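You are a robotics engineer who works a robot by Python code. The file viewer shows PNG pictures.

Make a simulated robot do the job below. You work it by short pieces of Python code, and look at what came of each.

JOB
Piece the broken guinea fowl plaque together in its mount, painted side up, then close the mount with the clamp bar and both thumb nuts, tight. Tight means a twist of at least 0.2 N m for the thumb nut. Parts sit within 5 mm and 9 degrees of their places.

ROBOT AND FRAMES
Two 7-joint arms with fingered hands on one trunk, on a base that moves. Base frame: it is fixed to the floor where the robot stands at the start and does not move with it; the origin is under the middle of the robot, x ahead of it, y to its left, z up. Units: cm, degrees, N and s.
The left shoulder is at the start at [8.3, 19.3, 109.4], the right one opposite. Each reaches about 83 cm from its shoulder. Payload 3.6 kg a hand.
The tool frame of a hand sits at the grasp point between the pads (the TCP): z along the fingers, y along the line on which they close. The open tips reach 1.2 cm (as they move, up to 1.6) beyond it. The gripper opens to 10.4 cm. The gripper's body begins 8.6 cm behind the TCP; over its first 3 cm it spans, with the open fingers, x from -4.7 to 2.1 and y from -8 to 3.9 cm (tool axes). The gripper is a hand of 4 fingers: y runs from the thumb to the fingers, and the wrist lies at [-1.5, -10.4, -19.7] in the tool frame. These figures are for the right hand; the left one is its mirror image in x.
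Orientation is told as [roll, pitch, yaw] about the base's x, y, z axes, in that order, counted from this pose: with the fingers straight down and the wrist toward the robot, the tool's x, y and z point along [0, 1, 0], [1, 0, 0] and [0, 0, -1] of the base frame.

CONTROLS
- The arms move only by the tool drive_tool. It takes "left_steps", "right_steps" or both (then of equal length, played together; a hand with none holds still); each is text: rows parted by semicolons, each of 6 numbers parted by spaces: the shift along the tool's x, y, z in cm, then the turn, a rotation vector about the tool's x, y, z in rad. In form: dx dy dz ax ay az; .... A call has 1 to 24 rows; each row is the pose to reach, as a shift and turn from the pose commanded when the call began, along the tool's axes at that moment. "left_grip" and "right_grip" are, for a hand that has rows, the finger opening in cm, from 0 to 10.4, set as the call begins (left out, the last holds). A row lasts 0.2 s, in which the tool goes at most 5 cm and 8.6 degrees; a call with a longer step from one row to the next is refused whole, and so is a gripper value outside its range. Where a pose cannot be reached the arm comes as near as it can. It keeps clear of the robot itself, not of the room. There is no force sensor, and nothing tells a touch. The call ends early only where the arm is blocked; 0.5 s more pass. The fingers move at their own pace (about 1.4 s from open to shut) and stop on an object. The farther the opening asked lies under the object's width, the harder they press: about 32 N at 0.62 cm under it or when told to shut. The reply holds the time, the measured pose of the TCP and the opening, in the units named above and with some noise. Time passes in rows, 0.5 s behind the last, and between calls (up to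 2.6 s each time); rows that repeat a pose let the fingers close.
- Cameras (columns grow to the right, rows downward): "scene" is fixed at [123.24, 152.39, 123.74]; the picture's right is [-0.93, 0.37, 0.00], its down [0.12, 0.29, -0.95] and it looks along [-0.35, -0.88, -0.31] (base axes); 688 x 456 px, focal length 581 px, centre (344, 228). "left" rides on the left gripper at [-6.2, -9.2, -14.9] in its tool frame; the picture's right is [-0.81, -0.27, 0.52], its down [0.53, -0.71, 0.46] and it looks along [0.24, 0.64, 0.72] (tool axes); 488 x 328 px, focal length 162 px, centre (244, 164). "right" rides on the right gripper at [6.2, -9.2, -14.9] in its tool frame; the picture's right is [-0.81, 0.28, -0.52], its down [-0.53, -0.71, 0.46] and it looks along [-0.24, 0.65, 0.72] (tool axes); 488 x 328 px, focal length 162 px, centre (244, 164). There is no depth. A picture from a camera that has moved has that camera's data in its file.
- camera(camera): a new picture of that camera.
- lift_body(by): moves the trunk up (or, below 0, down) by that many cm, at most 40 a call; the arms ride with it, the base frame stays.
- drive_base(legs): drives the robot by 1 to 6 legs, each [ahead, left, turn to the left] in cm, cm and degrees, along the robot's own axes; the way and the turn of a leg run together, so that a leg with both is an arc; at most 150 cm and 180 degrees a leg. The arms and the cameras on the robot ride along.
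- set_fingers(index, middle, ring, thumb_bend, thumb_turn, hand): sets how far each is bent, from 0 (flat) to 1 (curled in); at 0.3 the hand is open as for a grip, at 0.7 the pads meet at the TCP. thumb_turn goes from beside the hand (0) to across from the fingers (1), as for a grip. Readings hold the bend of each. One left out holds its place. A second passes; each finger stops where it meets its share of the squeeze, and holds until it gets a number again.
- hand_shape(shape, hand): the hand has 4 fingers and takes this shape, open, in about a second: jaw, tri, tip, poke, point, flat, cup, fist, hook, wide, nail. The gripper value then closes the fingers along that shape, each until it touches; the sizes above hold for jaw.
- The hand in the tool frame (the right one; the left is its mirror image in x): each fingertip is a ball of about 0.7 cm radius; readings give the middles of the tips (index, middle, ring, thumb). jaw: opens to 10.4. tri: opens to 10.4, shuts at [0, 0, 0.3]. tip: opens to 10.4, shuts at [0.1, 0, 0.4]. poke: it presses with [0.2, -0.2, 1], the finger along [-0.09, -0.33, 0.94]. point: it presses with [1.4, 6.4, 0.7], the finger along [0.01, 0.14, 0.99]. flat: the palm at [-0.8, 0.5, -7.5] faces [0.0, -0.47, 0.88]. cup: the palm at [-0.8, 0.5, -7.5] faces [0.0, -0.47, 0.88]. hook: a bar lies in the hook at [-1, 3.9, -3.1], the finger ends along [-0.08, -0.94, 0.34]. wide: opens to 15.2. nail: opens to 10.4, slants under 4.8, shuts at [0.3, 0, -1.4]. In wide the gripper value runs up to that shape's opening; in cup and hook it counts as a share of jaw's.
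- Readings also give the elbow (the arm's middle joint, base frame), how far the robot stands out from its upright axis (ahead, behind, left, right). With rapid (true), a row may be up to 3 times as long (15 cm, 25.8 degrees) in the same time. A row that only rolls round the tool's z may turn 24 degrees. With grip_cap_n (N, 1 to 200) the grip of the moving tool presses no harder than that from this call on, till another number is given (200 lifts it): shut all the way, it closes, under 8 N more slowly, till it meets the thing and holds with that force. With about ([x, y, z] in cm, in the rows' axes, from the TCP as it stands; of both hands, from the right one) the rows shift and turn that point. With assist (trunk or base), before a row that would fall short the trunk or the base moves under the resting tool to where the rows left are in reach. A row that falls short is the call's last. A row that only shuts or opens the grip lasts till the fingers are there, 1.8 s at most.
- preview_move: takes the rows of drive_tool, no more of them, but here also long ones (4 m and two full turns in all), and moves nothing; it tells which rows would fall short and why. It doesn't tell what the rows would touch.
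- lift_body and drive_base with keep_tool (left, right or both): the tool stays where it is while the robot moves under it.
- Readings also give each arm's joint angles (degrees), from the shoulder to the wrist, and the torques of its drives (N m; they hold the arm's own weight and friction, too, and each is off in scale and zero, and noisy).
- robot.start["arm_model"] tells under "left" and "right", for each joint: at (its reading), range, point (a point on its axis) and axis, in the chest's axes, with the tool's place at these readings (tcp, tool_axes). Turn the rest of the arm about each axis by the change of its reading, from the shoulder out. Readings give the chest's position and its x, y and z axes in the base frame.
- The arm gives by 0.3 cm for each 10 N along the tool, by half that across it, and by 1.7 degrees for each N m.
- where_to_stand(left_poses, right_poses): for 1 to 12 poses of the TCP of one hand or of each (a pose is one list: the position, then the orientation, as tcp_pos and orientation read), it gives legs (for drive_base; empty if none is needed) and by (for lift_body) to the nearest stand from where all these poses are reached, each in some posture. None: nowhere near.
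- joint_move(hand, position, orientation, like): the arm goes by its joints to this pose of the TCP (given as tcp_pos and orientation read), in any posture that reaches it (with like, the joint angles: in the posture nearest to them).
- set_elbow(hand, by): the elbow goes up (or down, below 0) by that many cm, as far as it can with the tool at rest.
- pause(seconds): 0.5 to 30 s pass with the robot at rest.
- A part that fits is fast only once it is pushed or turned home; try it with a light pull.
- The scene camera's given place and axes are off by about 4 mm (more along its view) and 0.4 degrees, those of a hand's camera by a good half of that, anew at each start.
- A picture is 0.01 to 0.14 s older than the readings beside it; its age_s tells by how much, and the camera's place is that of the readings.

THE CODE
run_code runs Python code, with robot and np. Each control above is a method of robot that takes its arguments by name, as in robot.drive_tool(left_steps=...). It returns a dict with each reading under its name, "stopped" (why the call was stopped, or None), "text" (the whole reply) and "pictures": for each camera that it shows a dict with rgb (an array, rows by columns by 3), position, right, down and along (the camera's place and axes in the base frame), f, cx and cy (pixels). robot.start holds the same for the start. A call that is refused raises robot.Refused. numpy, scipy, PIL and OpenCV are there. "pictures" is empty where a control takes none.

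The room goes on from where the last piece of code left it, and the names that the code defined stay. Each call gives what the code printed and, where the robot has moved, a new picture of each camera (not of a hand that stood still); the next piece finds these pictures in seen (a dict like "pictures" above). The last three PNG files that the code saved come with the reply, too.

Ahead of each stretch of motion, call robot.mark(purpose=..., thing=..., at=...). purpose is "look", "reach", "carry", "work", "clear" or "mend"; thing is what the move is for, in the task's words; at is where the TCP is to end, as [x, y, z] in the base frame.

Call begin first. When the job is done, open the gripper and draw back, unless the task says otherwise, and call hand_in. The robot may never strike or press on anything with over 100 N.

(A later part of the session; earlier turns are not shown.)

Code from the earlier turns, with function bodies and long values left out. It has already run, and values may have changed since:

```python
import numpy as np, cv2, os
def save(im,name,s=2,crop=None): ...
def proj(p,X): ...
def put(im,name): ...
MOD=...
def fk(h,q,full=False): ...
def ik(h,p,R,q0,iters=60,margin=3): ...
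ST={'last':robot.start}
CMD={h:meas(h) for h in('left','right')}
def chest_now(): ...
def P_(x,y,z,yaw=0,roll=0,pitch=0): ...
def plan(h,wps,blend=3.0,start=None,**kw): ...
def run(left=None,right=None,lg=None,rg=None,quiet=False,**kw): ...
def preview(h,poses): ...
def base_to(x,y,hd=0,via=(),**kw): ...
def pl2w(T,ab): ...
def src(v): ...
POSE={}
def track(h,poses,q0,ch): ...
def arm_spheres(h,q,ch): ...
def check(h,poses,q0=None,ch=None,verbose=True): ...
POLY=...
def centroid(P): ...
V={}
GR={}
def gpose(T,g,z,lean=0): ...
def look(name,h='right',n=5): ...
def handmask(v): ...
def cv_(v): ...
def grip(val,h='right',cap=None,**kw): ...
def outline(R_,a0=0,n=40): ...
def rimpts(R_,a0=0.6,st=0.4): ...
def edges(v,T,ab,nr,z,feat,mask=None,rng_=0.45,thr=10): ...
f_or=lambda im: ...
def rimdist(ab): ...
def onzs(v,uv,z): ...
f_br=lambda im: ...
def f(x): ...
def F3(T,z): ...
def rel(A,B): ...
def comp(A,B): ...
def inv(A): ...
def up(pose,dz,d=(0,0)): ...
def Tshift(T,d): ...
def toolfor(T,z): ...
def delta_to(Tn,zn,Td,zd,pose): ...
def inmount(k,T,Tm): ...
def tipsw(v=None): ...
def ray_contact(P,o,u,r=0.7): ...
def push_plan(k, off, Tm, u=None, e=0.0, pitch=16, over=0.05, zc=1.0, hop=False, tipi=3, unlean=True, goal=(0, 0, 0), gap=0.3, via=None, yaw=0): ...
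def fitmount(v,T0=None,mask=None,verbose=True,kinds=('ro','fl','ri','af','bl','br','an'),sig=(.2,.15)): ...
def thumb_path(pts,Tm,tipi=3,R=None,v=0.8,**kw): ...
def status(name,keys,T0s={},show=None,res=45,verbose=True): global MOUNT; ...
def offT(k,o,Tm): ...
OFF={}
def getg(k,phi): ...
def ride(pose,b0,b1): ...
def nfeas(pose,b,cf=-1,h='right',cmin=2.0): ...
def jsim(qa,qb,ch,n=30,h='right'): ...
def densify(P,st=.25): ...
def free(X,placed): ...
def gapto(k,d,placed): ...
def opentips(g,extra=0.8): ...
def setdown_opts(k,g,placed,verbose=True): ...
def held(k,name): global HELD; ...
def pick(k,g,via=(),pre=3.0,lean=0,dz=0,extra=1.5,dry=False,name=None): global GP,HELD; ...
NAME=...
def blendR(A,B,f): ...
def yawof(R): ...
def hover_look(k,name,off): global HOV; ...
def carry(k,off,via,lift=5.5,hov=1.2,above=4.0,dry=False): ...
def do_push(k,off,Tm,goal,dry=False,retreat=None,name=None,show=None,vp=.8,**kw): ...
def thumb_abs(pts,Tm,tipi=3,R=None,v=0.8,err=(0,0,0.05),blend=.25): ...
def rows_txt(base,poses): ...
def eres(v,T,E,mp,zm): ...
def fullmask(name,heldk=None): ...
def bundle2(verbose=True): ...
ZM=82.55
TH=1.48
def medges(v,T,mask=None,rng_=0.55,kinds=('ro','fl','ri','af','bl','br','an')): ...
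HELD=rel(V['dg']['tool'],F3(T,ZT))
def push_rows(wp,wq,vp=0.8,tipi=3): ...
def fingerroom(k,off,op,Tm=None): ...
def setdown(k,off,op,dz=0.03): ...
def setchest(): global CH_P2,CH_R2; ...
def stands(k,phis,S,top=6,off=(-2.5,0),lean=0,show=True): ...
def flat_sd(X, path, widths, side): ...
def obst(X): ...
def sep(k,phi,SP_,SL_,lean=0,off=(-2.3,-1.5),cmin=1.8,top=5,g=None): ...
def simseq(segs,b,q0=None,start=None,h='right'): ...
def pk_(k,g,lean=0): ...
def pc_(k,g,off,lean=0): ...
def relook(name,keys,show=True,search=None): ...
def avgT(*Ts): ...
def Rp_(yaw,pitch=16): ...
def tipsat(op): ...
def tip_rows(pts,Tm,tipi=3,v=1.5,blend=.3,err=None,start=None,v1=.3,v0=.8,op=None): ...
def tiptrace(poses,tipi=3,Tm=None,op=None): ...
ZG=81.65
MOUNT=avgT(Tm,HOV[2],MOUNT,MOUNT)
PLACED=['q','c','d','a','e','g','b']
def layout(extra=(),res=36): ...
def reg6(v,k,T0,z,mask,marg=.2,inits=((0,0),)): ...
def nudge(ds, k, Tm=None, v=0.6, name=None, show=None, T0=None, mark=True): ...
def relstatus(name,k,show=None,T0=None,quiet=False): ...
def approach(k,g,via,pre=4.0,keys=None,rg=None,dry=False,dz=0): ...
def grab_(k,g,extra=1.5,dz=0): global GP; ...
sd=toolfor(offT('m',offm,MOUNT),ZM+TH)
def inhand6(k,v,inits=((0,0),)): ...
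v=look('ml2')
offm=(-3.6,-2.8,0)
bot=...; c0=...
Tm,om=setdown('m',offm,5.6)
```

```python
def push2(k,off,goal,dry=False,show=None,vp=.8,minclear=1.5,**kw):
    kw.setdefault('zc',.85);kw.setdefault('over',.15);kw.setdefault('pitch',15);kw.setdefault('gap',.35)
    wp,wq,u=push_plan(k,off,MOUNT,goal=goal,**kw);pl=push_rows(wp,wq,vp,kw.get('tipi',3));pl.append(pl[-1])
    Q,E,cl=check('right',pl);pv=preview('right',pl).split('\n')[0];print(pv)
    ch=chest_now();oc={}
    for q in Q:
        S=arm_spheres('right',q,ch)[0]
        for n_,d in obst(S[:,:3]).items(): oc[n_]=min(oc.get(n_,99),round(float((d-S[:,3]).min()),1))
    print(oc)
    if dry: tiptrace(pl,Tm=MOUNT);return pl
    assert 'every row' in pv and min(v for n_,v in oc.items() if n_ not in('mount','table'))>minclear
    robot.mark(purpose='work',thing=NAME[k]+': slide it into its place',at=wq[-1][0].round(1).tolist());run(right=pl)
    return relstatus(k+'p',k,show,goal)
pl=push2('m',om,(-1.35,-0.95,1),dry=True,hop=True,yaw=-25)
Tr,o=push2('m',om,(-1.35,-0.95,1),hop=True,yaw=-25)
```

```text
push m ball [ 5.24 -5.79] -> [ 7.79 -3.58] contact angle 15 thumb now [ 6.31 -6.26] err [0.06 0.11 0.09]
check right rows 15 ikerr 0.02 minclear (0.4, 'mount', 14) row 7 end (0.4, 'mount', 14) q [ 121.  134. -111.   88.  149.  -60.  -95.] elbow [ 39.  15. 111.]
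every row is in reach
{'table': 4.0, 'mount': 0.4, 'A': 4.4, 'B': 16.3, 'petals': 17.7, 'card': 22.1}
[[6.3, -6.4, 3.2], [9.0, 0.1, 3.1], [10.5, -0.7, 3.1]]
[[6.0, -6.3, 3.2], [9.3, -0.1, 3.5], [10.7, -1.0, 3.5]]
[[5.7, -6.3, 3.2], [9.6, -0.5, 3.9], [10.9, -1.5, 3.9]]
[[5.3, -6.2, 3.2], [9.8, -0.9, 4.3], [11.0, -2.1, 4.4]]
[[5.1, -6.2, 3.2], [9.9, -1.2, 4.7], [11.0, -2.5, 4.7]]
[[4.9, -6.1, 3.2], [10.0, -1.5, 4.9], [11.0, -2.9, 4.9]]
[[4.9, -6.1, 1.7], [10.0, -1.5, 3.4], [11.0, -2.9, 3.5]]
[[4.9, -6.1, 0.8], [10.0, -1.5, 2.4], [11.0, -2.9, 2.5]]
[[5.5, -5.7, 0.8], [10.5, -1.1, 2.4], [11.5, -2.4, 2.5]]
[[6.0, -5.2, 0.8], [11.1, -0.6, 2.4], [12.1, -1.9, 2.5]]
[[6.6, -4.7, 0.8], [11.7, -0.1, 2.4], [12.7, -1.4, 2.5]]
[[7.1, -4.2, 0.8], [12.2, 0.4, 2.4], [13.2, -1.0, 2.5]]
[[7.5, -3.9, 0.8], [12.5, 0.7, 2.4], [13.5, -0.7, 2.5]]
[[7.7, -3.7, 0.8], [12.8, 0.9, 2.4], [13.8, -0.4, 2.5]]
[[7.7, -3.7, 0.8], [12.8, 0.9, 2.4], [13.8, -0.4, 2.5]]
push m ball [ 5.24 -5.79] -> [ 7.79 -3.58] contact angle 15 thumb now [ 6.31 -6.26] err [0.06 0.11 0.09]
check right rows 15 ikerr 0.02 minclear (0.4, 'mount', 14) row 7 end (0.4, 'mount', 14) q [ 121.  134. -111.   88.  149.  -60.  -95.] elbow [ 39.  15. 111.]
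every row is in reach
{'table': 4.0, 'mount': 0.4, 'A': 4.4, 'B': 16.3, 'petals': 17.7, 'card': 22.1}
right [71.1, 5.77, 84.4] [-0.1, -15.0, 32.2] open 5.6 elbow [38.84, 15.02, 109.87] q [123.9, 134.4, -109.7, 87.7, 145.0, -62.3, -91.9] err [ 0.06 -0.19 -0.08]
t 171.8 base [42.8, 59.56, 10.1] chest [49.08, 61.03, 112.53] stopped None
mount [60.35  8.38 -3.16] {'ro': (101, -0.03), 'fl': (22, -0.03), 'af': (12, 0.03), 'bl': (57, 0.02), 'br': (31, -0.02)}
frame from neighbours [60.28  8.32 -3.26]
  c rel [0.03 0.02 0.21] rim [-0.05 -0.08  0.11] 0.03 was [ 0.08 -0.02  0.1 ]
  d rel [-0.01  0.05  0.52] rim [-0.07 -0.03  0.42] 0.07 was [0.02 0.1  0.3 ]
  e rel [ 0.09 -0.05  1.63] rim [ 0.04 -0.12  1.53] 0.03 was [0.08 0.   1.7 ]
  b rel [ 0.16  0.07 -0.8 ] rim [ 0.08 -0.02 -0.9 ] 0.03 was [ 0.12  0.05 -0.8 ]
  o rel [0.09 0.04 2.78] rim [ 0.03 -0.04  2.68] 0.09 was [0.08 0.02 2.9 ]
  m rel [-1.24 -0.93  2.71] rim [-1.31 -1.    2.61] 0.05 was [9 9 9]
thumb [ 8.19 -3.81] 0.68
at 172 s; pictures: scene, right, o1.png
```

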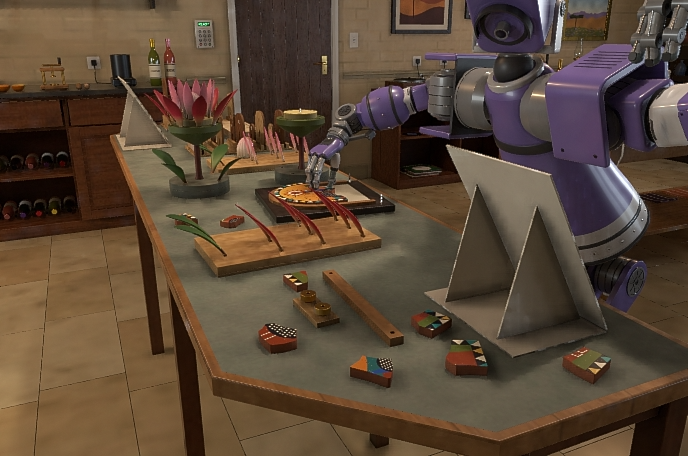

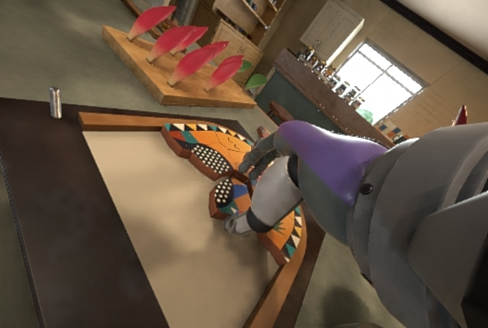

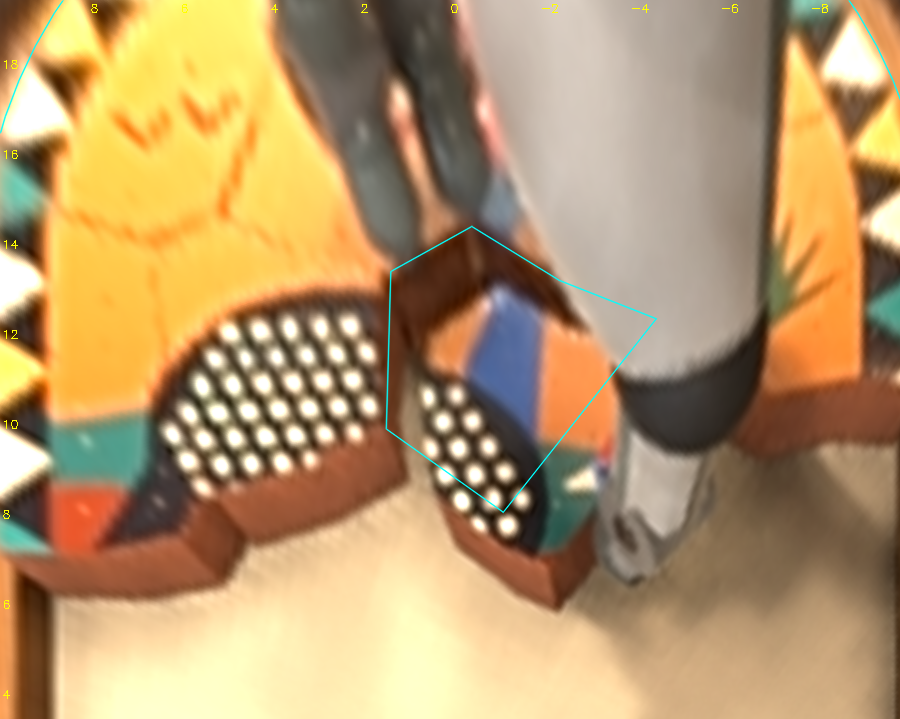

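```python
Tr,o=nudge([(1.35,1.05)],'m',T0=(0,0,1.5))
```

```text
right [72.26, 6.96, 84.5] [-0.1, -14.9, 32.2] open 5.6 elbow [39.08, 14.93, 109.95] q [123.7, 133.8, -109.7, 90.2, 144.5, -59.7, -90.1] err [-0.19  0.03  0.02]
t 172.9 base [42.8, 59.56, 10.1] chest [49.08, 61.03, 112.53] stopped None
mount [60.27  8.24 -2.92] {'ro': (95, -0.09), 'fl': (16, -0.03), 'af': (11, 0.05), 'bl': (56, -0.06), 'br': (28, -0.09)}
frame from neighbours [60.23  8.21 -3.12]
  c rel [-0.04  0.06  0.43] rim [-0.09 -0.05  0.23] 0.03 was [ 0.08 -0.02  0.1 ]
  d rel [0.   0.   0.39] rim [-0.01 -0.1   0.19] 0.05 was [0.02 0.1  0.3 ]
  e rel [ 0.15 -0.08  1.66] rim [ 0.14 -0.16  1.46] 0.03 was [0.08 0.   1.7 ]
  b rel [ 0.12  0.12 -0.8 ] rim [ 0.06  0.03 -1.  ] 0.08 was [ 0.12  0.05 -0.8 ]
  o rel [0.12 0.03 2.6 ] rim [ 0.1  -0.05  2.4 ] 0.08 was [0.08 0.02 2.9 ]
  m rel [-0.04  0.1   1.36] rim [-0.07  0.02  1.16] 0.05 was [9 9 9]
thumb [ 9.31 -2.47] 0.78
at 173 s; pictures: scene, right, o1.png
```

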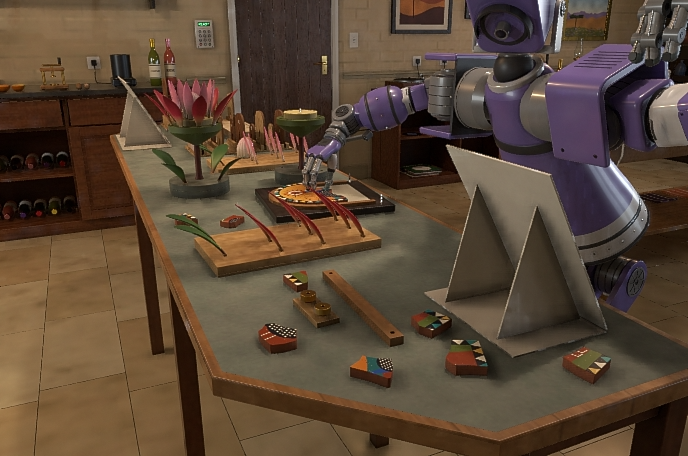

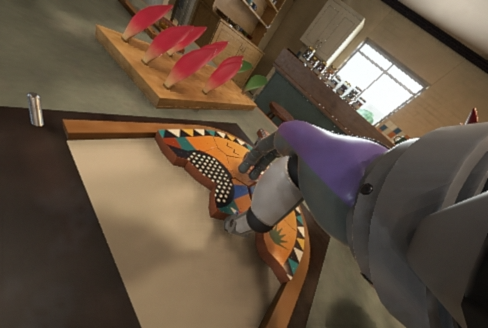

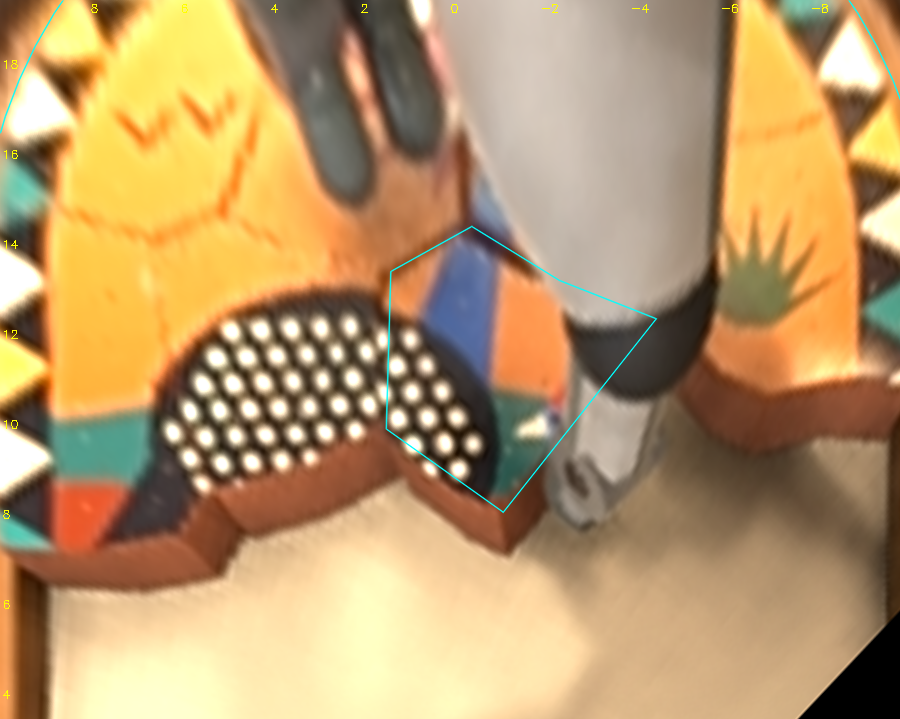

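```python
PLACED.append('m');OFF['m']=(-.03,.08,1.3);OFF['o']=(.1,.02,2.7)
for g in GR['i']: print(g['phi'],round(g['cost']),round(g['w'],2),g['ang'],round(g['t'],2),'pick yaw',round(POSE['i'][2]+g['phi']))
for phi in(60,-114,-18): setdown_opts('i',getg('i',phi),PLACED)
S=[(x,y,h) for x in(30,36,42) for y in(55,62,69,76,83) for h in(-10,5,20,35,50) if not(x>40 and y>72)]
st=stands('i',(60,-18),S,top=10,off=(-3,0))
put(layout([(g['tips'][[0,1,2,0]],c) for g,c in((getg('i',60),(255,0,0)),(getg('i',-18),(0,0,255)))]),'o1.png')
```

```text
-180 36 5.59 [ -6. -10. -10.] 0.3 pick yaw -195
-174 93 5.68 [ -2.  22. -16.] 0.6 pick yaw -189
-168 91 5.35 [ 41.  21. -22.] 0.3 pick yaw -183
-162 80 4.56 [ 35.  -5. -28.] -0.3 pick yaw -177
-156 75 4.2 [ 29.  -5. -34.] -0.6 pick yaw -171
-150 76 4.58 [23. 47. -3.] 0.9 pick yaw -165
-144 56 4.4 [17. 41. -2.] 0.6 pick yaw -159
-138 39 4.28 [11. 35. -2.] 0.3 pick yaw -153
-132 35 4.22 [ 5. 29. -2.] 0.0 pick yaw -147
-126 28 4.01 [-1. 13. 23.] 0.3 pick yaw -141
-120 22 4.05 [-7.  7. 17.] 0.0 pick yaw -135
-114 21 4.06 [-13.   1.  11.] 0.0 pick yaw -129
-108 26 4.13 [-19.  -5.   5.] 0.0 pick yaw -123
-102 31 4.27 [-25. -11.  -1.] 0.0 pick yaw -117
-96 42 4.49 [-31. -17.  -7.] 0.0 pick yaw -111
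-90 37 5.01 [  9. -23. -13.] -1.2 pick yaw -105
-84 44 5.24 [  3. -29. -19.] -0.9 pick yaw -99
-78 54 5.68 [ -7.  -6. -35.] -0.3 pick yaw -93
-72 60 5.82 [ -9.  20. -41.] -0.3 pick yaw -87
-66 67 5.92 [-15.  34. -47.] 0.0 pick yaw -81
-60 42 5.97 [-21.  17.  -0.] 0.6 pick yaw -75
-54 49 6.05 [-13.  11.  22.] 0.6 pick yaw -69
-48 54 5.92 [-8.  5. 16.] 0.9 pick yaw -63
-42 47 5.86 [-3.  3. 10.] 1.2 pick yaw -57
-36 37 5.16 [26. -7.  4.] 0.0 pick yaw -51
-30 32 5.05 [ 20. -13.  -2.] 0.0 pick yaw -45
-24 29 5.03 [ 14. -19.  -8.] 0.0 pick yaw -39
-18 27 5.05 [  8.   4. -25.] 0.0 pick yaw -33
-12 31 5.0 [  2.   7. -31.] -0.3 pick yaw -27
-6 44 5.02 [ -4.  10. -37.] -0.6 pick yaw -21
0 57 5.09 [-10.  15. -43.] -0.9 pick yaw -15
6 76 5.05 [-16.  47. -49.] -0.3 pick yaw -9
12 84 5.0 [-22.  41.  -3.] 0.0 pick yaw -3
18 72 5.32 [-26.  35.  -0.] -0.3 pick yaw 3
24 56 5.28 [-0. 29. 27.] -0.3 pick yaw 9
30 44 4.99 [ 0. 23. 23.] 0.0 pick yaw 15
36 40 4.79 [ 1. 17. 17.] 0.3 pick yaw 21
42 37 4.65 [ 2. 11. 11.] 0.6 pick yaw 27
48 35 4.58 [1. 5. 5.] 0.9 pick yaw 33
54 23 3.63 [13. -1. -1.] -1.2 pick yaw 39
60 17 3.68 [ 7. -7. -7.] -0.9 pick yaw 45
66 21 3.79 [  1. -13. -13.] -0.6 pick yaw 51
72 25 3.96 [ -5. -19. -19.] -0.3 pick yaw 57
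78 22 4.52 [ -1.  21. -25.] 1.2 pick yaw 63
84 28 4.56 [ -7.  15. -31.] 0.9 pick yaw 69
90 49 4.75 [-23.   7. -37.] 0.3 pick yaw 75
96 65 5.05 [-29.   3. -43.] 0.0 pick yaw 81
102 85 5.43 [-35.  -3. -49.] 0.0 pick yaw 87
108 113 5.88 [-26.  17. -55.] 0.0 pick yaw 93
114 121 6.11 [  1.  54. -61.] 0.0 pick yaw 99
120 90 5.91 [  3.  50. -21.] 0.3 pick yaw 105
126 66 5.68 [ 22.  44. -27.] 0.0 pick yaw 111
132 50 5.48 [ 16.  38. -33.] -0.3 pick yaw 117
138 40 5.38 [10. 32. -6.] -0.3 pick yaw 123
144 36 4.98 [ 4. 26. 26.] 0.3 pick yaw 129
150 32 4.72 [-2. 20. 20.] 0.6 pick yaw 135
156 29 4.43 [-8. 14. 14.] 1.2 pick yaw 141
162 39 5.12 [-25.   8.   8.] 0.0 pick yaw 147
168 49 5.31 [-31.   2.   2.] 0.0 pick yaw 153
174 54 5.5 [-10.  -4.  -4.] 0.0 pick yaw 159
i 60 open 4.6 (dir,s,gap@1,contact angle,thumb room,centre a) [(-35.0, 5.2, 0.06, 20.0, 1.5, 4.8), (-30.0, 5.2, 0.14, 15.0, 1.7, 4.5), (-25.0, 5.3, 0.23, 10.0, 1.9, 4.2), (-20.0, 5.4, 0.31, 5.0, 2.2, 3.9), (-15.0, 5.4, 0.4, 0.0, 2.4, 3.8), (-10.0, 5.2, 0.47, 6.0, 2.6, 3.9), (-5.0, 4.6, 0.55, 1.0, 2.9, 4.4), (0.0, 4.1, 0.62, -4.0, 3.1, 4.9), (5.0, 3.7, 0.67, -9.0, 3.3, 5.3), (10.0, 3.4, 0.61, -14.0, 3.5, 5.7), (15.0, 3.2, 0.54, -19.0, 3.8, 5.9), (20.0, 3.0, 0.46, -24.0, 4.0, 6.2), (25.0, 2.9, 0.38, -29.0, 4.0, 6.4), (30.0, 2.8, 0.3, -12.0, 3.8, 6.6), (35.0, 2.7, 0.21, 9.0, 3.6, 6.8), (40.0, 2.6, 0.13, 33.0, 3.4, 7.0)]
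i -114 open 5.1 (dir,s,gap@1,contact angle,thumb room,centre a) [(-35.0, 5.2, 0.06, 20.0, 1.5, 4.8), (-30.0, 3.1, 0.14, 15.0, 1.7, 6.3), (-25.0, 3.1, 0.23, 10.0, 1.9, 6.2), (-20.0, 3.2, 0.31, 5.0, 2.2, 6.0), (-15.0, 3.3, 0.4, 0.0, 2.4, 5.8), (-10.0, 3.3, 0.47, 6.0, 2.6, 5.8), (-5.0, 3.4, 0.55, 1.0, 2.9, 5.6), (0.0, 3.4, 0.62, -4.0, 3.1, 5.6), (5.0, 3.3, 0.67, -9.0, 3.3, 5.7), (10.0, 3.2, 0.61, -14.0, 3.5, 5.9), (15.0, 3.0, 0.54, -19.0, 3.8, 6.1), (20.0, 2.8, 0.46, -24.0, 4.0, 6.4), (25.0, 2.7, 0.38, -29.0, 4.0, 6.6), (30.0, 2.6, 0.3, -12.0, 3.8, 6.8), (35.0, 2.5, 0.21, 9.0, 3.6, 7.0)]
i -18 open 6.5 (dir,s,gap@1,contact angle,thumb room,centre a) [(-25.0, 6.5, 0.23, 10.0, 1.9, 3.1), (-20.0, 4.8, 0.31, 5.0, 2.2, 4.5), (-15.0, 3.8, 0.4, 0.0, 2.4, 5.3), (-10.0, 3.3, 0.47, 6.0, 2.6, 5.8), (-5.0, 3.5, 0.55, 1.0, 2.9, 5.5), (0.0, 3.6, 0.62, -4.0, 3.1, 5.4), (5.0, 3.8, 0.67, -9.0, 3.3, 5.2), (10.0, 3.8, 0.61, -14.0, 3.5, 5.3), (15.0, 3.9, 0.54, -19.0, 3.8, 5.2), (20.0, 4.3, 0.46, -24.0, 4.0, 5.0), (25.0, 4.8, 0.38, -29.0, 4.0, 4.7), (30.0, 5.0, 0.3, -12.0, 3.8, 4.7), (35.0, 5.1, 0.21, 9.0, 3.6, 4.8)]
i 60 17 pick 45 place 57 [((42, 69, 5), (17, 22)), ((36, 62, 20), (18, 15)), ((36, 62, 35), (15, 14)), ((30, 55, 50), (16, 13)), ((30, 55, 35), (14, 13)), ((42, 62, 5), (12, 13)), ((36, 55, 50), (12, 11)), ((42, 62, 35), (12, 11)), ((36, 55, 20), (17, 10)), ((36, 55, 35), (17, 10))]
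i -18 27 pick -33 place -21 [((42, 62, 35), (11, 13)), ((42, 69, 20), (11, 23)), ((36, 55, 50), (11, 10)), ((36, 62, 50), (10, 17)), ((42, 55, 35), (9, 13)), ((42, 69, 35), (9, 18)), ((42, 62, 50), (8, 19)), ((36, 62, 35), (7, 19)), ((42, 55, 50), (10, 6)), ((36, 69, 35), (6, 16))]
at 173 s; pictures: o1.png
```

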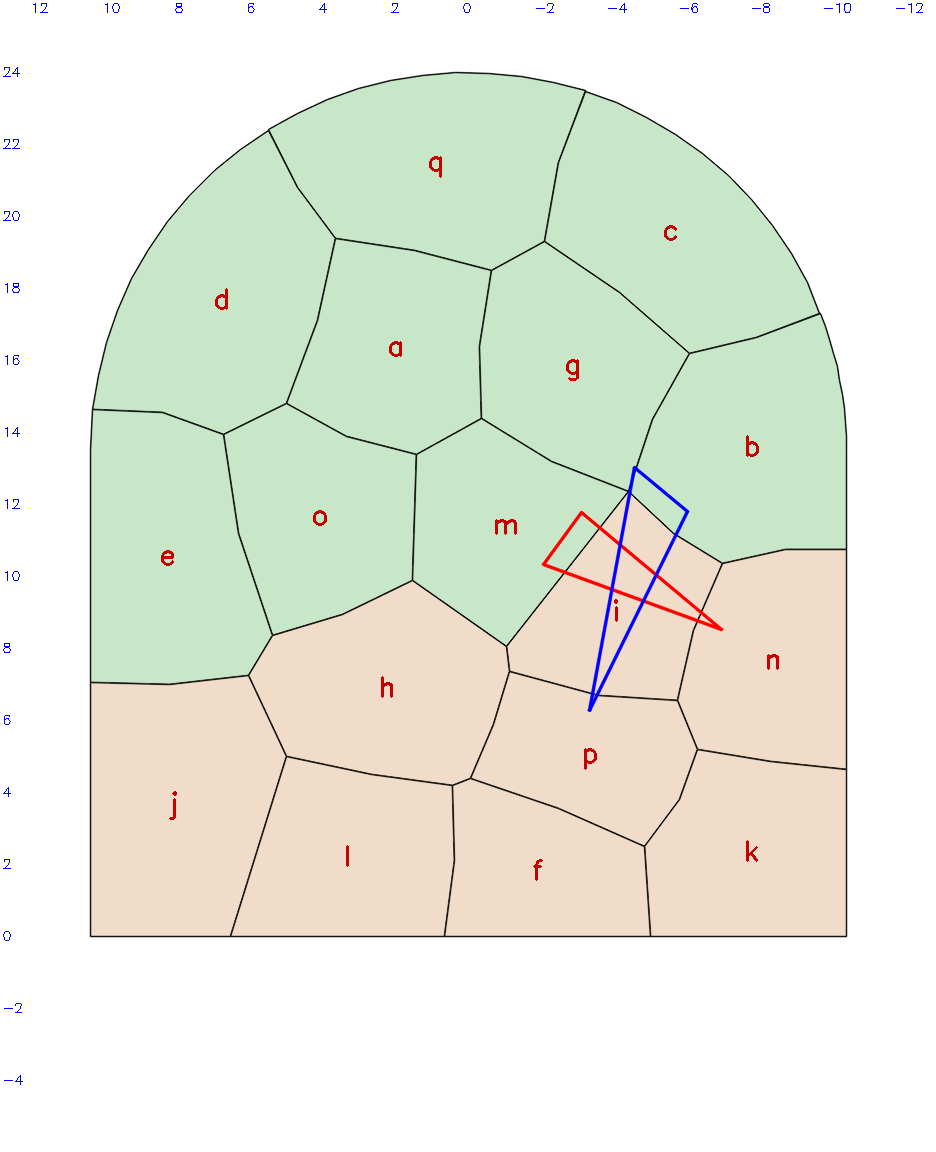

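```python
gi=getg('i',60);b0=np.array(ST['last']['robot x, y, heading'],float);setchest()
c0=CMD['right'];A=P_(74,10,97,30)
pl0=plan('right',[up(c0,.3,(-.3,-.3)),up(c0,4,(-.5,-.5)),A],v0=1.0);Q,E,cl=check('right',pl0);qA=Q[-1]
gp=gpose(POSE['i'],gi,ZG);offi=(-3.4,-.8,0);sd=pc_('i',gi,offi[:2])
for B in[tuple(b0),(42,64,10),(42,68,8),(40,65,15)]:
    print('--',B);A1=ride(A,b0,B)
    q,cur=simseq([('reach',[P_(90,48,98,40),P_(96,80,92,45),up(gp,4.5),gp]),('carry',[up(gp,6),P_(95,72,93,45),P_(90,50,98,48),P_(76,22,97,52),sd[0],sd[1]]),('push',[(sd[1][0]+[1,2,1],Rp_(10,15)),(sd[1][0]+[4,2,1],Rp_(10,15))])],B,qA,A1)
```

```text
[  6.44   0.35 112.53] 31.73558718581617
check right rows 6 ikerr 0.0 minclear (1.7, 'mount', 14) row 0 end (14.2, 'mount', 14) q [ 97. 137. -78. 106. 138. -59. -62.] elbow [ 40.  16. 121.]
-- (np.float64(42.8), np.float64(59.56), np.float64(10.1))
reach   check right rows 22 ikerr 20.64 minclear (5.0, 'table', 14) row 21 end (5.0, 'table', 14) q [-65. 146.  77. 112.  28. -33.  77.] elbow [ 83.  32. 108.]
         margins [ 1.  1. 51.  8. 26. 46. 95.] min elbow z 108 min|q6| 15.0
carry   check right rows 25 ikerr 16.04 minclear (0.9, 'mount', 14) row 24 end (0.9, 'mount', 14) q [-43.  51.  75.  76. 118. -91. -99.] elbow [ 42.  14. 106.]
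         margins [ 1.  1. 48.  9. 44. 21. 73.] min elbow z 106 min|q6| 29.0
push    check right rows 9 ikerr 0.0 minclear (0.6, 'mount', 14) row 6 end (0.6, 'mount', 14) q [-39.  32.  75.  99. 117. -56. -61.] elbow [ 35.  20. 103.]
         margins [23. 53. 70. 45. 44. 26. 76.] min elbow z 102 min|q6| 56.0
-- (42, 64, 10)
reach   check right rows 21 ikerr 13.01 minclear (4.3, 'table', 14) row 20 end (4.3, 'table', 14) q [-65. 146.  77. 112.  31. -36.  74.] elbow [ 83.  37. 108.]
         margins [ 1.  1. 50. 12. 26. 48. 98.] min elbow z 108 min|q6| 17.0
carry   check right rows 25 ikerr 12.56 minclear (0.9, 'mount', 14) row 24 end (0.9, 'mount', 14) q [ -45.   61.   73.   58.  122.  -93. -108.] elbow [ 46.  17. 108.]
         margins [ 1.  1. 46. 14. 42. 19. 64.] min elbow z 108 min|q6| 33.0
push    check right rows 9 ikerr 0.0 minclear (0.6, 'mount', 14) row 6 end (0.6, 'mount', 14) q [-42.  40.  74.  87. 125. -57. -68.] elbow [ 36.  21. 104.]
         margins [22. 61. 71. 57. 38. 23. 67.] min elbow z 104 min|q6| 57.0
-- (42, 68, 8)
reach   check right rows 21 ikerr 10.92 minclear (3.6, 'table', 14) row 20 end (3.6, 'table', 14) q [-65. 146.  77. 109.  41. -35.  62.] elbow [ 82.  39. 108.]
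         margins [  1.   1.  50.  15.  26.  50. 110.] min elbow z 108 min|q6| 20.0
carry   check right rows 25 ikerr 10.48 minclear (0.9, 'mount', 14) row 24 end (0.9, 'mount', 14) q [ -28.   72.   63.   36.  115. -102. -117.] elbow [ 51.  19. 107.]
         margins [ 1.  1. 56. 19. 49. 10. 55.] min elbow z 106 min|q6| 37.0
push    check right rows 9 ikerr 0.0 minclear (0.6, 'mount', 14) row 6 end (0.6, 'mount', 14) q [-28.  46.  76.  75. 115. -68. -68.] elbow [ 39.  24. 101.]
         margins [36. 67. 69. 37. 47. 15. 59.] min elbow z 101 min|q6| 68.0
-- (40, 65, 15)
reach   check right rows 20 ikerr 9.12 minclear (3.4, 'table', 14) row 19 end (3.4, 'table', 14) q [-65. 146.  78. 104.  44. -37.  62.] elbow [ 83.  41. 108.]
         margins [  1.   1.  52.  16.  26.  50. 110.] min elbow z 108 min|q6| 18.0
carry   check right rows 25 ikerr 8.69 minclear (0.9, 'mount', 14) row 24 end (0.9, 'mount', 14) q [ -29.   59.   78.   47.  105. -104. -110.] elbow [ 49.  19. 104.]
         margins [ 1.  1. 55. 17. 52.  8. 62.] min elbow z 104 min|q6| 40.0
push    check right rows 9 ikerr 0.0 minclear (0.6, 'mount', 14) row 6 end (0.6, 'mount', 14) q [-23.  36.  84.  80. 104. -74. -63.] elbow [40. 24. 98.]
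         margins [37. 57. 61. 47. 56. 12. 66.] min elbow z 97 min|q6| 74.0
at 173 s; pictures: none, as the robot has not moved
```

```python
track_old=track
def track(h,poses,q0,ch):
    if h!='right': return track_old(h,poses,q0,ch)
    cp,cr=ch;q=np.array(q0,float);Q=[];E=[];rng=MOD[h]['rng']
    for p,R in poses:
        pl_,Rl=cr.T@(p-cp),cr.T@R
        q,e=ik(h,pl_,Rl,q,iters=25,margin=1)
        for it in range(2):
            pp,RR,pts,axs=fk(h,q,True);J=np.r_[np.cross(axs,pp-pts).T,20*axs.T];n=np.linalg.svd(J)[2][-1]
            g=np.zeros(7);g[0]=q[0]-105;g[2]=q[2]+92
            g+=6*(np.maximum(0,q-rng[:,1]+15)-np.maximum(0,rng[:,0]+15-q))
            s=-(n@g)/(n[0]**2+n[2]**2+.3);s=np.clip(s*.35,-7,7)
            q,e=ik(h,pl_,Rl,q+s*n,iters=25,margin=1)
        Q.append(q);E.append(e)
    return np.array(Q),np.array(E)
Q,E,cl=check('right',pl0);qA=Q[-1]
for B in[tuple(b0),(42,64,10),(42,68,8),(40,65,15)]:
    print('--',B);A1=ride(A,b0,B)
    q,cur=simseq([('reach',[P_(90,48,98,40),P_(96,80,92,45),up(gp,4.5),gp]),('carry',[up(gp,6),P_(95,72,93,45),P_(90,50,98,48),P_(76,22,97,52),sd[0],sd[1]]),('push',[(sd[1][0]+[1,2,1],Rp_(10,15)),(sd[1][0]+[4,2,1],Rp_(10,15))])],B,qA,A1)
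```

```text
check right rows 6 ikerr 0.02 minclear (1.7, 'mount', 14) row 0 end (14.2, 'mount', 14) q [102. 136. -78. 106. 134. -62. -59.] elbow [ 40.  16. 119.]
-- (np.float64(42.8), np.float64(59.56), np.float64(10.1))
reach   check right rows 22 ikerr 0.02 minclear (2.4, 'table', 14) row 21 end (2.4, 'table', 14) q [108.  -4. -90.  70.  50. -59.  47.] elbow [ 83.  53. 104.]
         margins [ 49.  12.  57.   8.  33.  44. 119.] min elbow z 104 min|q6| 56.0
carry   check right rows 25 ikerr 0.01 minclear (0.9, 'mount', 14) row 24 end (0.9, 'mount', 14) q [ 108.  124. -105.   76.  143.  -76. -111.] elbow [ 44.  13. 114.]
         margins [49. 15. 42.  9. 21. 35. 61.] min elbow z 105 min|q6| 61.0
push    check right rows 9 ikerr 0.01 minclear (0.6, 'mount', 14) row 6 end (0.6, 'mount', 14) q [ 113.  140. -110.   99.  154.  -38.  -85.] elbow [ 36.  17. 114.]
         margins [56.  4. 36. 45. 10. 41. 62.] min elbow z 114 min|q6| 38.0
-- (42, 64, 10)
reach   check right rows 21 ikerr 0.02 minclear (2.4, 'table', 14) row 20 end (2.4, 'table', 14) q [108.   4. -90.  79.  50. -59.  48.] elbow [ 83.  53. 104.]
         margins [ 50.  12.  57.  12.  33.  46. 119.] min elbow z 104 min|q6| 56.0
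carry   check right rows 25 ikerr 0.01 minclear (0.9, 'mount', 14) row 24 end (0.9, 'mount', 14) q [ 108.  115. -108.   58.  147.  -83. -118.] elbow [ 48.  16. 113.]
         margins [49. 19. 39. 14. 17. 28. 54.] min elbow z 105 min|q6| 62.0
push    check right rows 9 ikerr 0.02 minclear (0.6, 'mount', 14) row 6 end (0.6, 'mount', 14) q [ 118.  135. -110.   87.  153.  -45.  -85.] elbow [ 37.  20. 112.]
         margins [52. 10. 37. 57. 11. 34. 56.] min elbow z 112 min|q6| 45.0
-- (42, 68, 8)
reach   check right rows 21 ikerr 0.02 minclear (2.4, 'table', 14) row 20 end (2.4, 'table', 14) q [107.   9. -90.  86.  50. -59.  48.] elbow [ 83.  53. 104.]
         margins [ 50.  12.  57.  15.  33.  48. 118.] min elbow z 104 min|q6| 57.0
carry   check right rows 25 ikerr 0.01 minclear (0.9, 'mount', 14) row 24 end (0.9, 'mount', 14) q [ 113.  103. -116.   36.  152.  -93. -125.] elbow [ 52.  19. 111.]
         margins [49. 25. 31. 19. 12. 21. 47.] min elbow z 105 min|q6| 62.0
push    check right rows 9 ikerr 0.01 minclear (0.6, 'mount', 14) row 6 end (0.6, 'mount', 14) q [ 122.  128. -110.   75.  152.  -52.  -86.] elbow [ 39.  22. 110.]
         margins [48. 17. 32. 37. 12. 24. 50.] min elbow z 110 min|q6| 52.0
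-- (40, 65, 15)
reach   check right rows 20 ikerr 0.02 minclear (2.4, 'table', 14) row 19 end (2.4, 'table', 14) q [108.  13. -90.  83.  50. -59.  48.] elbow [ 83.  53. 104.]
         margins [ 51.  12.  57.  16.  34.  48. 119.] min elbow z 104 min|q6| 56.0
carry   check right rows 25 ikerr 0.01 minclear (0.9, 'mount', 14) row 24 end (0.9, 'mount', 14) q [ 113.  115. -113.   47.  148.  -88. -121.] elbow [ 50.  18. 112.]
         margins [49. 16. 34. 17. 16. 25. 51.] min elbow z 105 min|q6| 61.0
push    check right rows 9 ikerr 0.02 minclear (0.6, 'mount', 14) row 6 end (0.6, 'mount', 14) q [ 119.  137. -111.   80.  153.  -49.  -86.] elbow [ 38.  21. 111.]
         margins [51.  8. 34. 47. 10. 29. 53.] min elbow z 111 min|q6| 49.0
at 173 s; pictures: none, as the robot has not moved
```

```python
for k in 'nhp':
    print(k,[(g['phi'],round(g['cost']),round(g['w'],1),int((POSE[k][2]+g['phi']+180)%360-180)) for g in GR[k] if g['cost']<32])
S=[(x,y,h) for x in(38,43) for y in(60,64,68) for h in(0,12,24)]
stands('n',(0,),S,top=8,off=(-3,1));stands('h',(96,102,-108,144,60,66),S,top=8,off=(-3,0));stands('p',(-114,-120,66),S,top=8,off=(-3,0));
```

```text
n [(-180, 15, np.float64(6.0), 109), (-174, 24, np.float64(5.8), 115), (-168, 26, np.float64(6.0), 121), (-162, 30, np.float64(6.1), 127), (-114, 30, np.float64(4.8), 175), (-108, 24, np.float64(4.6), -178), (-102, 17, np.float64(4.4), -172), (-96, 13, np.float64(4.4), -166), (-90, 18, np.float64(4.5), -160), (-84, 23, np.float64(4.6), -154), (-78, 25, np.float64(4.8), -148), (-72, 29, np.float64(5.0), -142), (-12, 27, np.float64(5.9), -82), (-6, 22, np.float64(5.8), -76), (0, 15, np.float64(5.8), -70), (6, 17, np.float64(5.9), -64), (12, 24, np.float64(6.1), -58), (18, 32, np.float64(6.3), -52), (66, 30, np.float64(4.6), -4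), (72, 25, np.float64(4.4), 1), (78, 20, np.float64(4.4), 7), (84, 20, np.float64(4.5), 13), (90, 15, np.float64(4.5), 19), (96, 13, np.float64(4.5), 25), (102, 17, np.float64(4.6), 31), (108, 28, np.float64(4.8), 37), (156, 29, np.float64(6.4), 85), (162, 21, np.float64(6.1), 91), (168, 14, np.float64(5.9), 97), (174, 10, np.float64(5.9), 103)]
h [(-114, 8, np.float64(6.5), 85), (-108, 7, np.float64(6.6), 91), (-102, 12, np.float64(6.7), 97), (-96, 21, np.float64(6.7), 103), (-66, 27, np.float64(6.5), 133), (-24, 29, np.float64(5.1), 175), (-18, 31, np.float64(5.0), -178), (-6, 22, np.float64(4.9), -166), (0, 32, np.float64(4.9), -160), (90, 27, np.float64(6.9), -70), (96, 17, np.float64(6.9), -64), (102, 19, np.float64(6.9), -58), (138, 30, np.float64(5.6), -22), (144, 22, np.float64(5.6), -16), (156, 28, np.float64(5.3), -4), (162, 29, np.float64(5.3), 1)]
p [(-180, 22, np.float64(4.0), -26), (-174, 27, np.float64(4.2), -20), (-132, 28, np.float64(5.7), 21), (-126, 15, np.float64(5.5), 27), (-120, 9, np.float64(5.4), 33), (-114, 7, np.float64(5.4), 39), (-108, 12, np.float64(5.5), 45), (-102, 18, np.float64(5.6), 51), (-96, 24, np.float64(5.8), 57), (-36, 27, np.float64(4.2), 117), (-30, 22, np.float64(4.0), 123), (-24, 17, np.float64(3.9), 129), (-18, 12, np.float64(3.8), 135), (-12, 12, np.float64(3.8), 141), (-6, 17, np.float64(3.9), 147), (0, 22, np.float64(4.0), 153), (6, 27, np.float64(4.2), 159), (48, 28, np.float64(5.6), -158), (54, 15, np.float64(5.5), -152), (60, 9, np.float64(5.4), -146), (66, 7, np.float64(5.4), -140), (72, 12, np.float64(5.5), -134), (78, 17, np.float64(5.6), -128), (84, 26, np.float64(5.8), -122), (144, 27, np.float64(4.1), -62), (150, 22, np.float64(4.0), -56), (156, 17, np.float64(3.8), -50), (162, 12, np.float64(3.8), -44), (168, 12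, np.float64(3.8), -38), (174, 17, np.float64(3.9), -32)]
n 0 15 pick -70 place -3 [((43, 68, 12), (36, 24)), ((43, 68, 24), (30, 22)), ((43, 64, 0), (46, 19)), ((38, 64, 24), (45, 19)), ((43, 64, 12), (30, 18)), ((43, 64, 24), (26, 18)), ((38, 60, 12), (46, 17)), ((38, 60, 24), (33, 17))]
h 96 17 pick -64 place 93 [((43, 68, 12), (11, 11)), ((43, 60, 24), (10, 10)), ((38, 64, 24), (14, 9)), ((43, 64, 24), (10, 9)), ((43, 64, 12), (9, 13)), ((43, 68, 24), (8, 7)), ((38, 68, 24), (12, 6))]
h 102 19 pick -58 place 99 [((38, 60, 24), (19, 12)), ((43, 68, 12), (12, 12)), ((38, 64, 24), (17, 11)), ((43, 64, 12), (11, 13)), ((43, 60, 24), (11, 10)), ((43, 64, 24), (10, 9)), ((38, 68, 24), (13, 8)), ((43, 68, 24), (9, 6))]
h -108 7 pick 92 place -111 [((38, 68, 12), (25, 19)), ((38, 68, 24), (20, 19)), ((43, 68, 0), (20, 19)), ((38, 64, 12), (25, 16)), ((38, 64, 24), (23, 16)), ((43, 64, 0), (17, 16)), ((43, 64, 12), (16, 17)), ((38, 60, 24), (22, 15))]
h 144 22 pick -16 place 141 [((38, 60, 12), (20, 14)), ((38, 64, 12), (20, 13)), ((43, 68, 0), (17, 13)), ((43, 60, 12), (14, 13)), ((43, 64, 12), (14, 13)), ((38, 60, 24), (13, 14)), ((38, 64, 24), (13, 14)), ((43, 64, 0), (13, 13))]
h 60 65 pick -100 place 57 [((43, 68, 24), (7, 8))]
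h 66 82 pick -94 place 63 [((43, 64, 24), (7, 7)), ((43, 68, 24), (7, 7))]
p -114 7 pick 39 place -117 [((38, 64, 0), (45, 21)), ((38, 68, 12), (45, 20)), ((38, 68, 24), (45, 20)), ((43, 68, 12), (39, 20)), ((38, 64, 24), (46, 19)), ((43, 68, 0), (46, 19)), ((38, 64, 12), (46, 18)), ((43, 68, 24), (39, 18))]
p -120 9 pick 33 place -123 [((38, 68, 24), (48, 21)), ((38, 64, 0), (45, 20)), ((38, 68, 12), (46, 19)), ((43, 68, 12), (36, 19)), ((38, 60, 0), (47, 18)), ((43, 68, 0), (46, 18)), ((43, 68, 24), (36, 18)), ((43, 64, 24), (29, 18))]
p 66 7 pick -141 place 63 [((43, 68, 24), (20, 9)), ((38, 60, 12), (30, 8)), ((38, 64, 24), (28, 8)), ((43, 60, 0), (20, 8)), ((43, 64, 0), (27, 7)), ((43, 68, 12), (23, 7)), ((38, 60, 24), (19, 7)), ((43, 64, 12), (18, 7))]
at 173 s; pictures: none, as the robot has not moved
```

```python
robot.mark(purpose='reach',thing=NAME['i'],at=gp[0].round(1).tolist())
assert 'every row' in preview('right',pl0)
run(right=pl0,quiet=True);base_to(42,65,12);setchest()
via=[P_(89,46,98,40),P_(96,78,93,45)]
pl=approach('i',gi,via,pre=4.5,dry=True)
```

```text
left [66.44, 114.21, 122.08] [0.1, -0.4, 12.6] open 10.35 elbow [41.61, 116.59, 116.62] q [10.9, 95.0, 83.3, 102.9, 98.4, -113.8, 19.7] err [0. 0. 0.]
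right [74.99, 16.6, 97.07] [-0.3, -0.1, 32.2] open 5.6 elbow [40.63, 21.09, 120.24] q [97.6, 136.4, -77.8, 105.7, 138.0, -59.3, -61.9] err [0. 0. 0.]
t 176.1 base [41.67, 65.24, 11.9] chest [48.38, 66.62, 112.62] stopped None
[  6.85  -0.03 112.62] 31.755799909496407
check right rows 20 ikerr 0.02 minclear (6.9, 'table', 14) row 19 end (6.9, 'table', 14) q [111.   9. -87.  86.  53. -64.  49.] elbow [ 85.  52. 106.]
every row is in reach
[(10.3, 'petals', 9), (8.8, 'petals', 9), (8.2, 'petals', 9), (8.4, 'petals', 9), (7.8, 'petals', 14), (7.1, 'petals', 14), (7.1, 'petals', 14), (7.6, 'petals', 14), (7.7, 'petals', 14), (8.1, 'petals', 14), (10.0, 'petals', 14), (10.8, 'card', 7), (9.1, 'card', 7), (9.0, 'card', 7), (10.0, 'card', 7), (10.0, 'card', 7), (8.7, 'card', 7), (8.0, 'card', 7), (7.5, 'card', 16), (6.9, 'table', 14)]
at 176 s; pictures: scene, right, left
```

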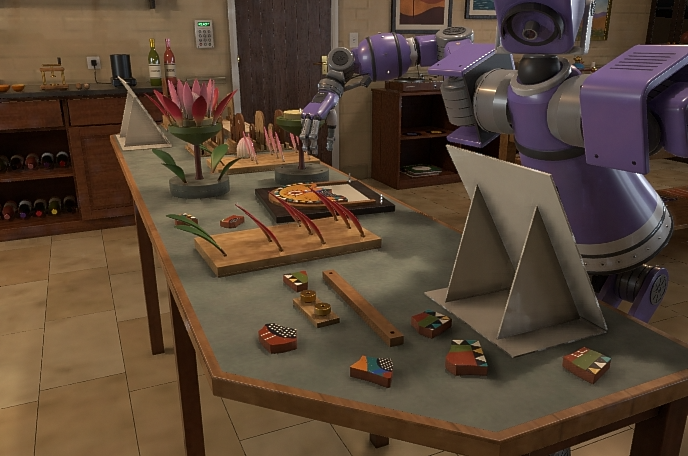

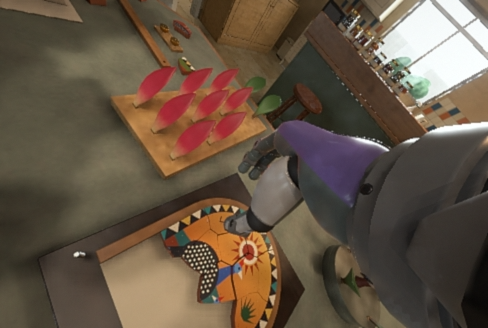

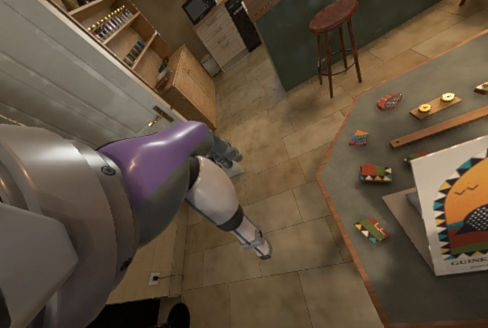

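```python
approach('i',gi,via,pre=4.5,keys=['i','h','j','k'])
save(np.clip(src(V['i0'])*1.3,0,255).astype(np.uint8),'t.png',2.5)
```

```text
check right rows 20 ikerr 0.02 minclear (6.9, 'table', 14) row 19 end (6.9, 'table', 14) q [111.   9. -87.  86.  53. -64.  49.] elbow [ 85.  52. 106.]
every row is in reach
right [94.32, 89.55, 86.26] [0.2, 0.1, 45.3] open 5.6 elbow [83.09, 52.85, 101.39] q [100.8, 7.7, -73.1, 86.2, 44.3, -73.0, 41.1] err [-0.13  0.03  0.11]
t 181.1 base [41.67, 65.26, 11.9] chest [48.12, 66.76, 112.64] stopped None
i [ 93.87  90.27 -14.44  81.92] 0.115 change [ 0.03 -0.04  0.07]
h [ 103.6    76.68 -160.32   81.92] 0.083 change [-0.1   0.02  0.17]
j [80.69 92.02 65.86 81.92] 0.041 change [-0.11 -0.07 -0.13]
k [ 80.18  81.26 -65.57  81.92] 9 change [0. 0. 0.]
at 181 s; pictures: scene, right, o1.png, t.png
```

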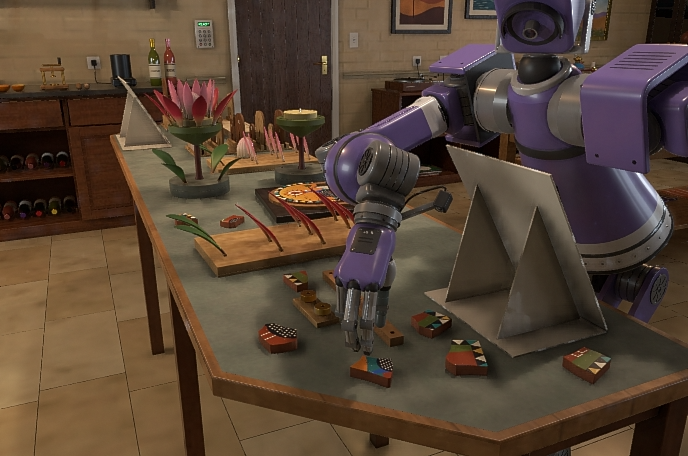

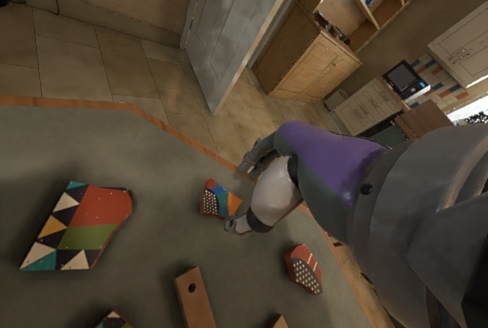

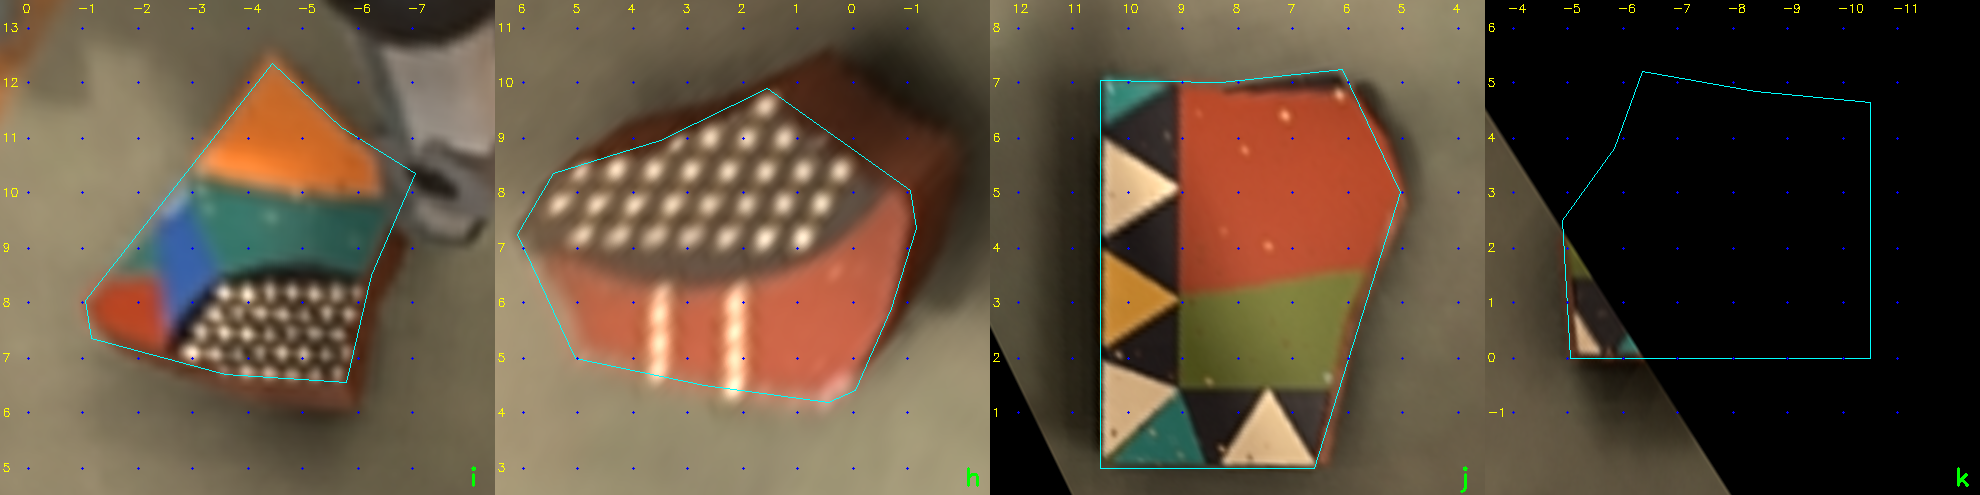

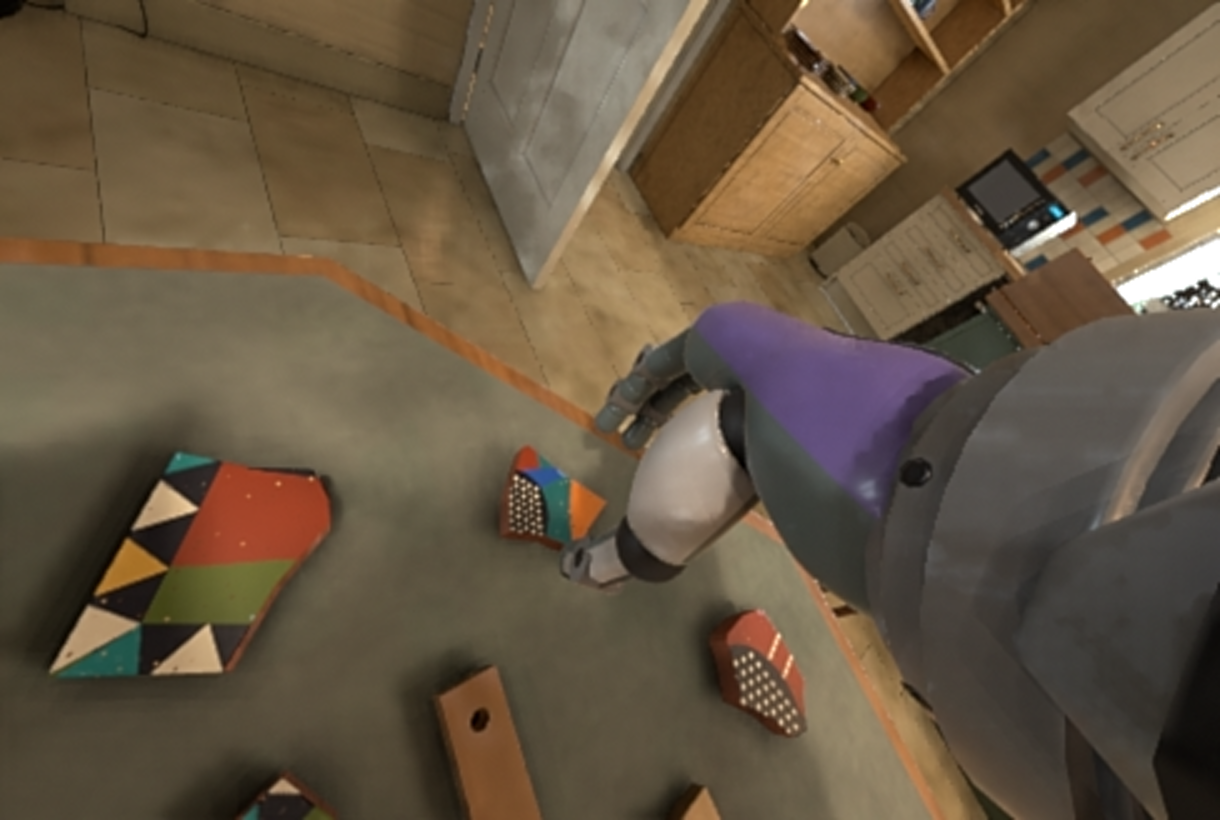

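```python
T=grab_('i',gi,dz=-.1)
offi=(-3.3,-.8,0);fingerroom('i',offi,4.4)
```

```text
tips [[0.83, 2.08, 0.38], [-0.9, 2.09, 0.27], [-2.51, -0.73, -5.7], [0.0, -2.5, 0.28]]
in hand [ 93.57  89.99 -12.42  81.92] 0.117 moved [-0.3  -0.28] 2.0 opening 3.15 tips z [0.92 0.83 0.93]
right [94.23, 89.54, 81.64] [0.2, -0.1, 45.8] open 3.15 elbow [82.07, 52.63, 98.97] q [96.3, 7.9, -75.1, 84.1, 40.6, -68.2, 40.4] err [-0.25  0.06  0.09]
t 183.8 base [41.67, 65.26, 11.9] chest [48.12, 66.76, 112.64] stopped None
finger room [1.97 0.87 0.67] [[4.9, -7.9], [7.2, -2.3], [8.7, -3.2]] shard gap 2.16
at 184 s; pictures: scene, right, t.png
```

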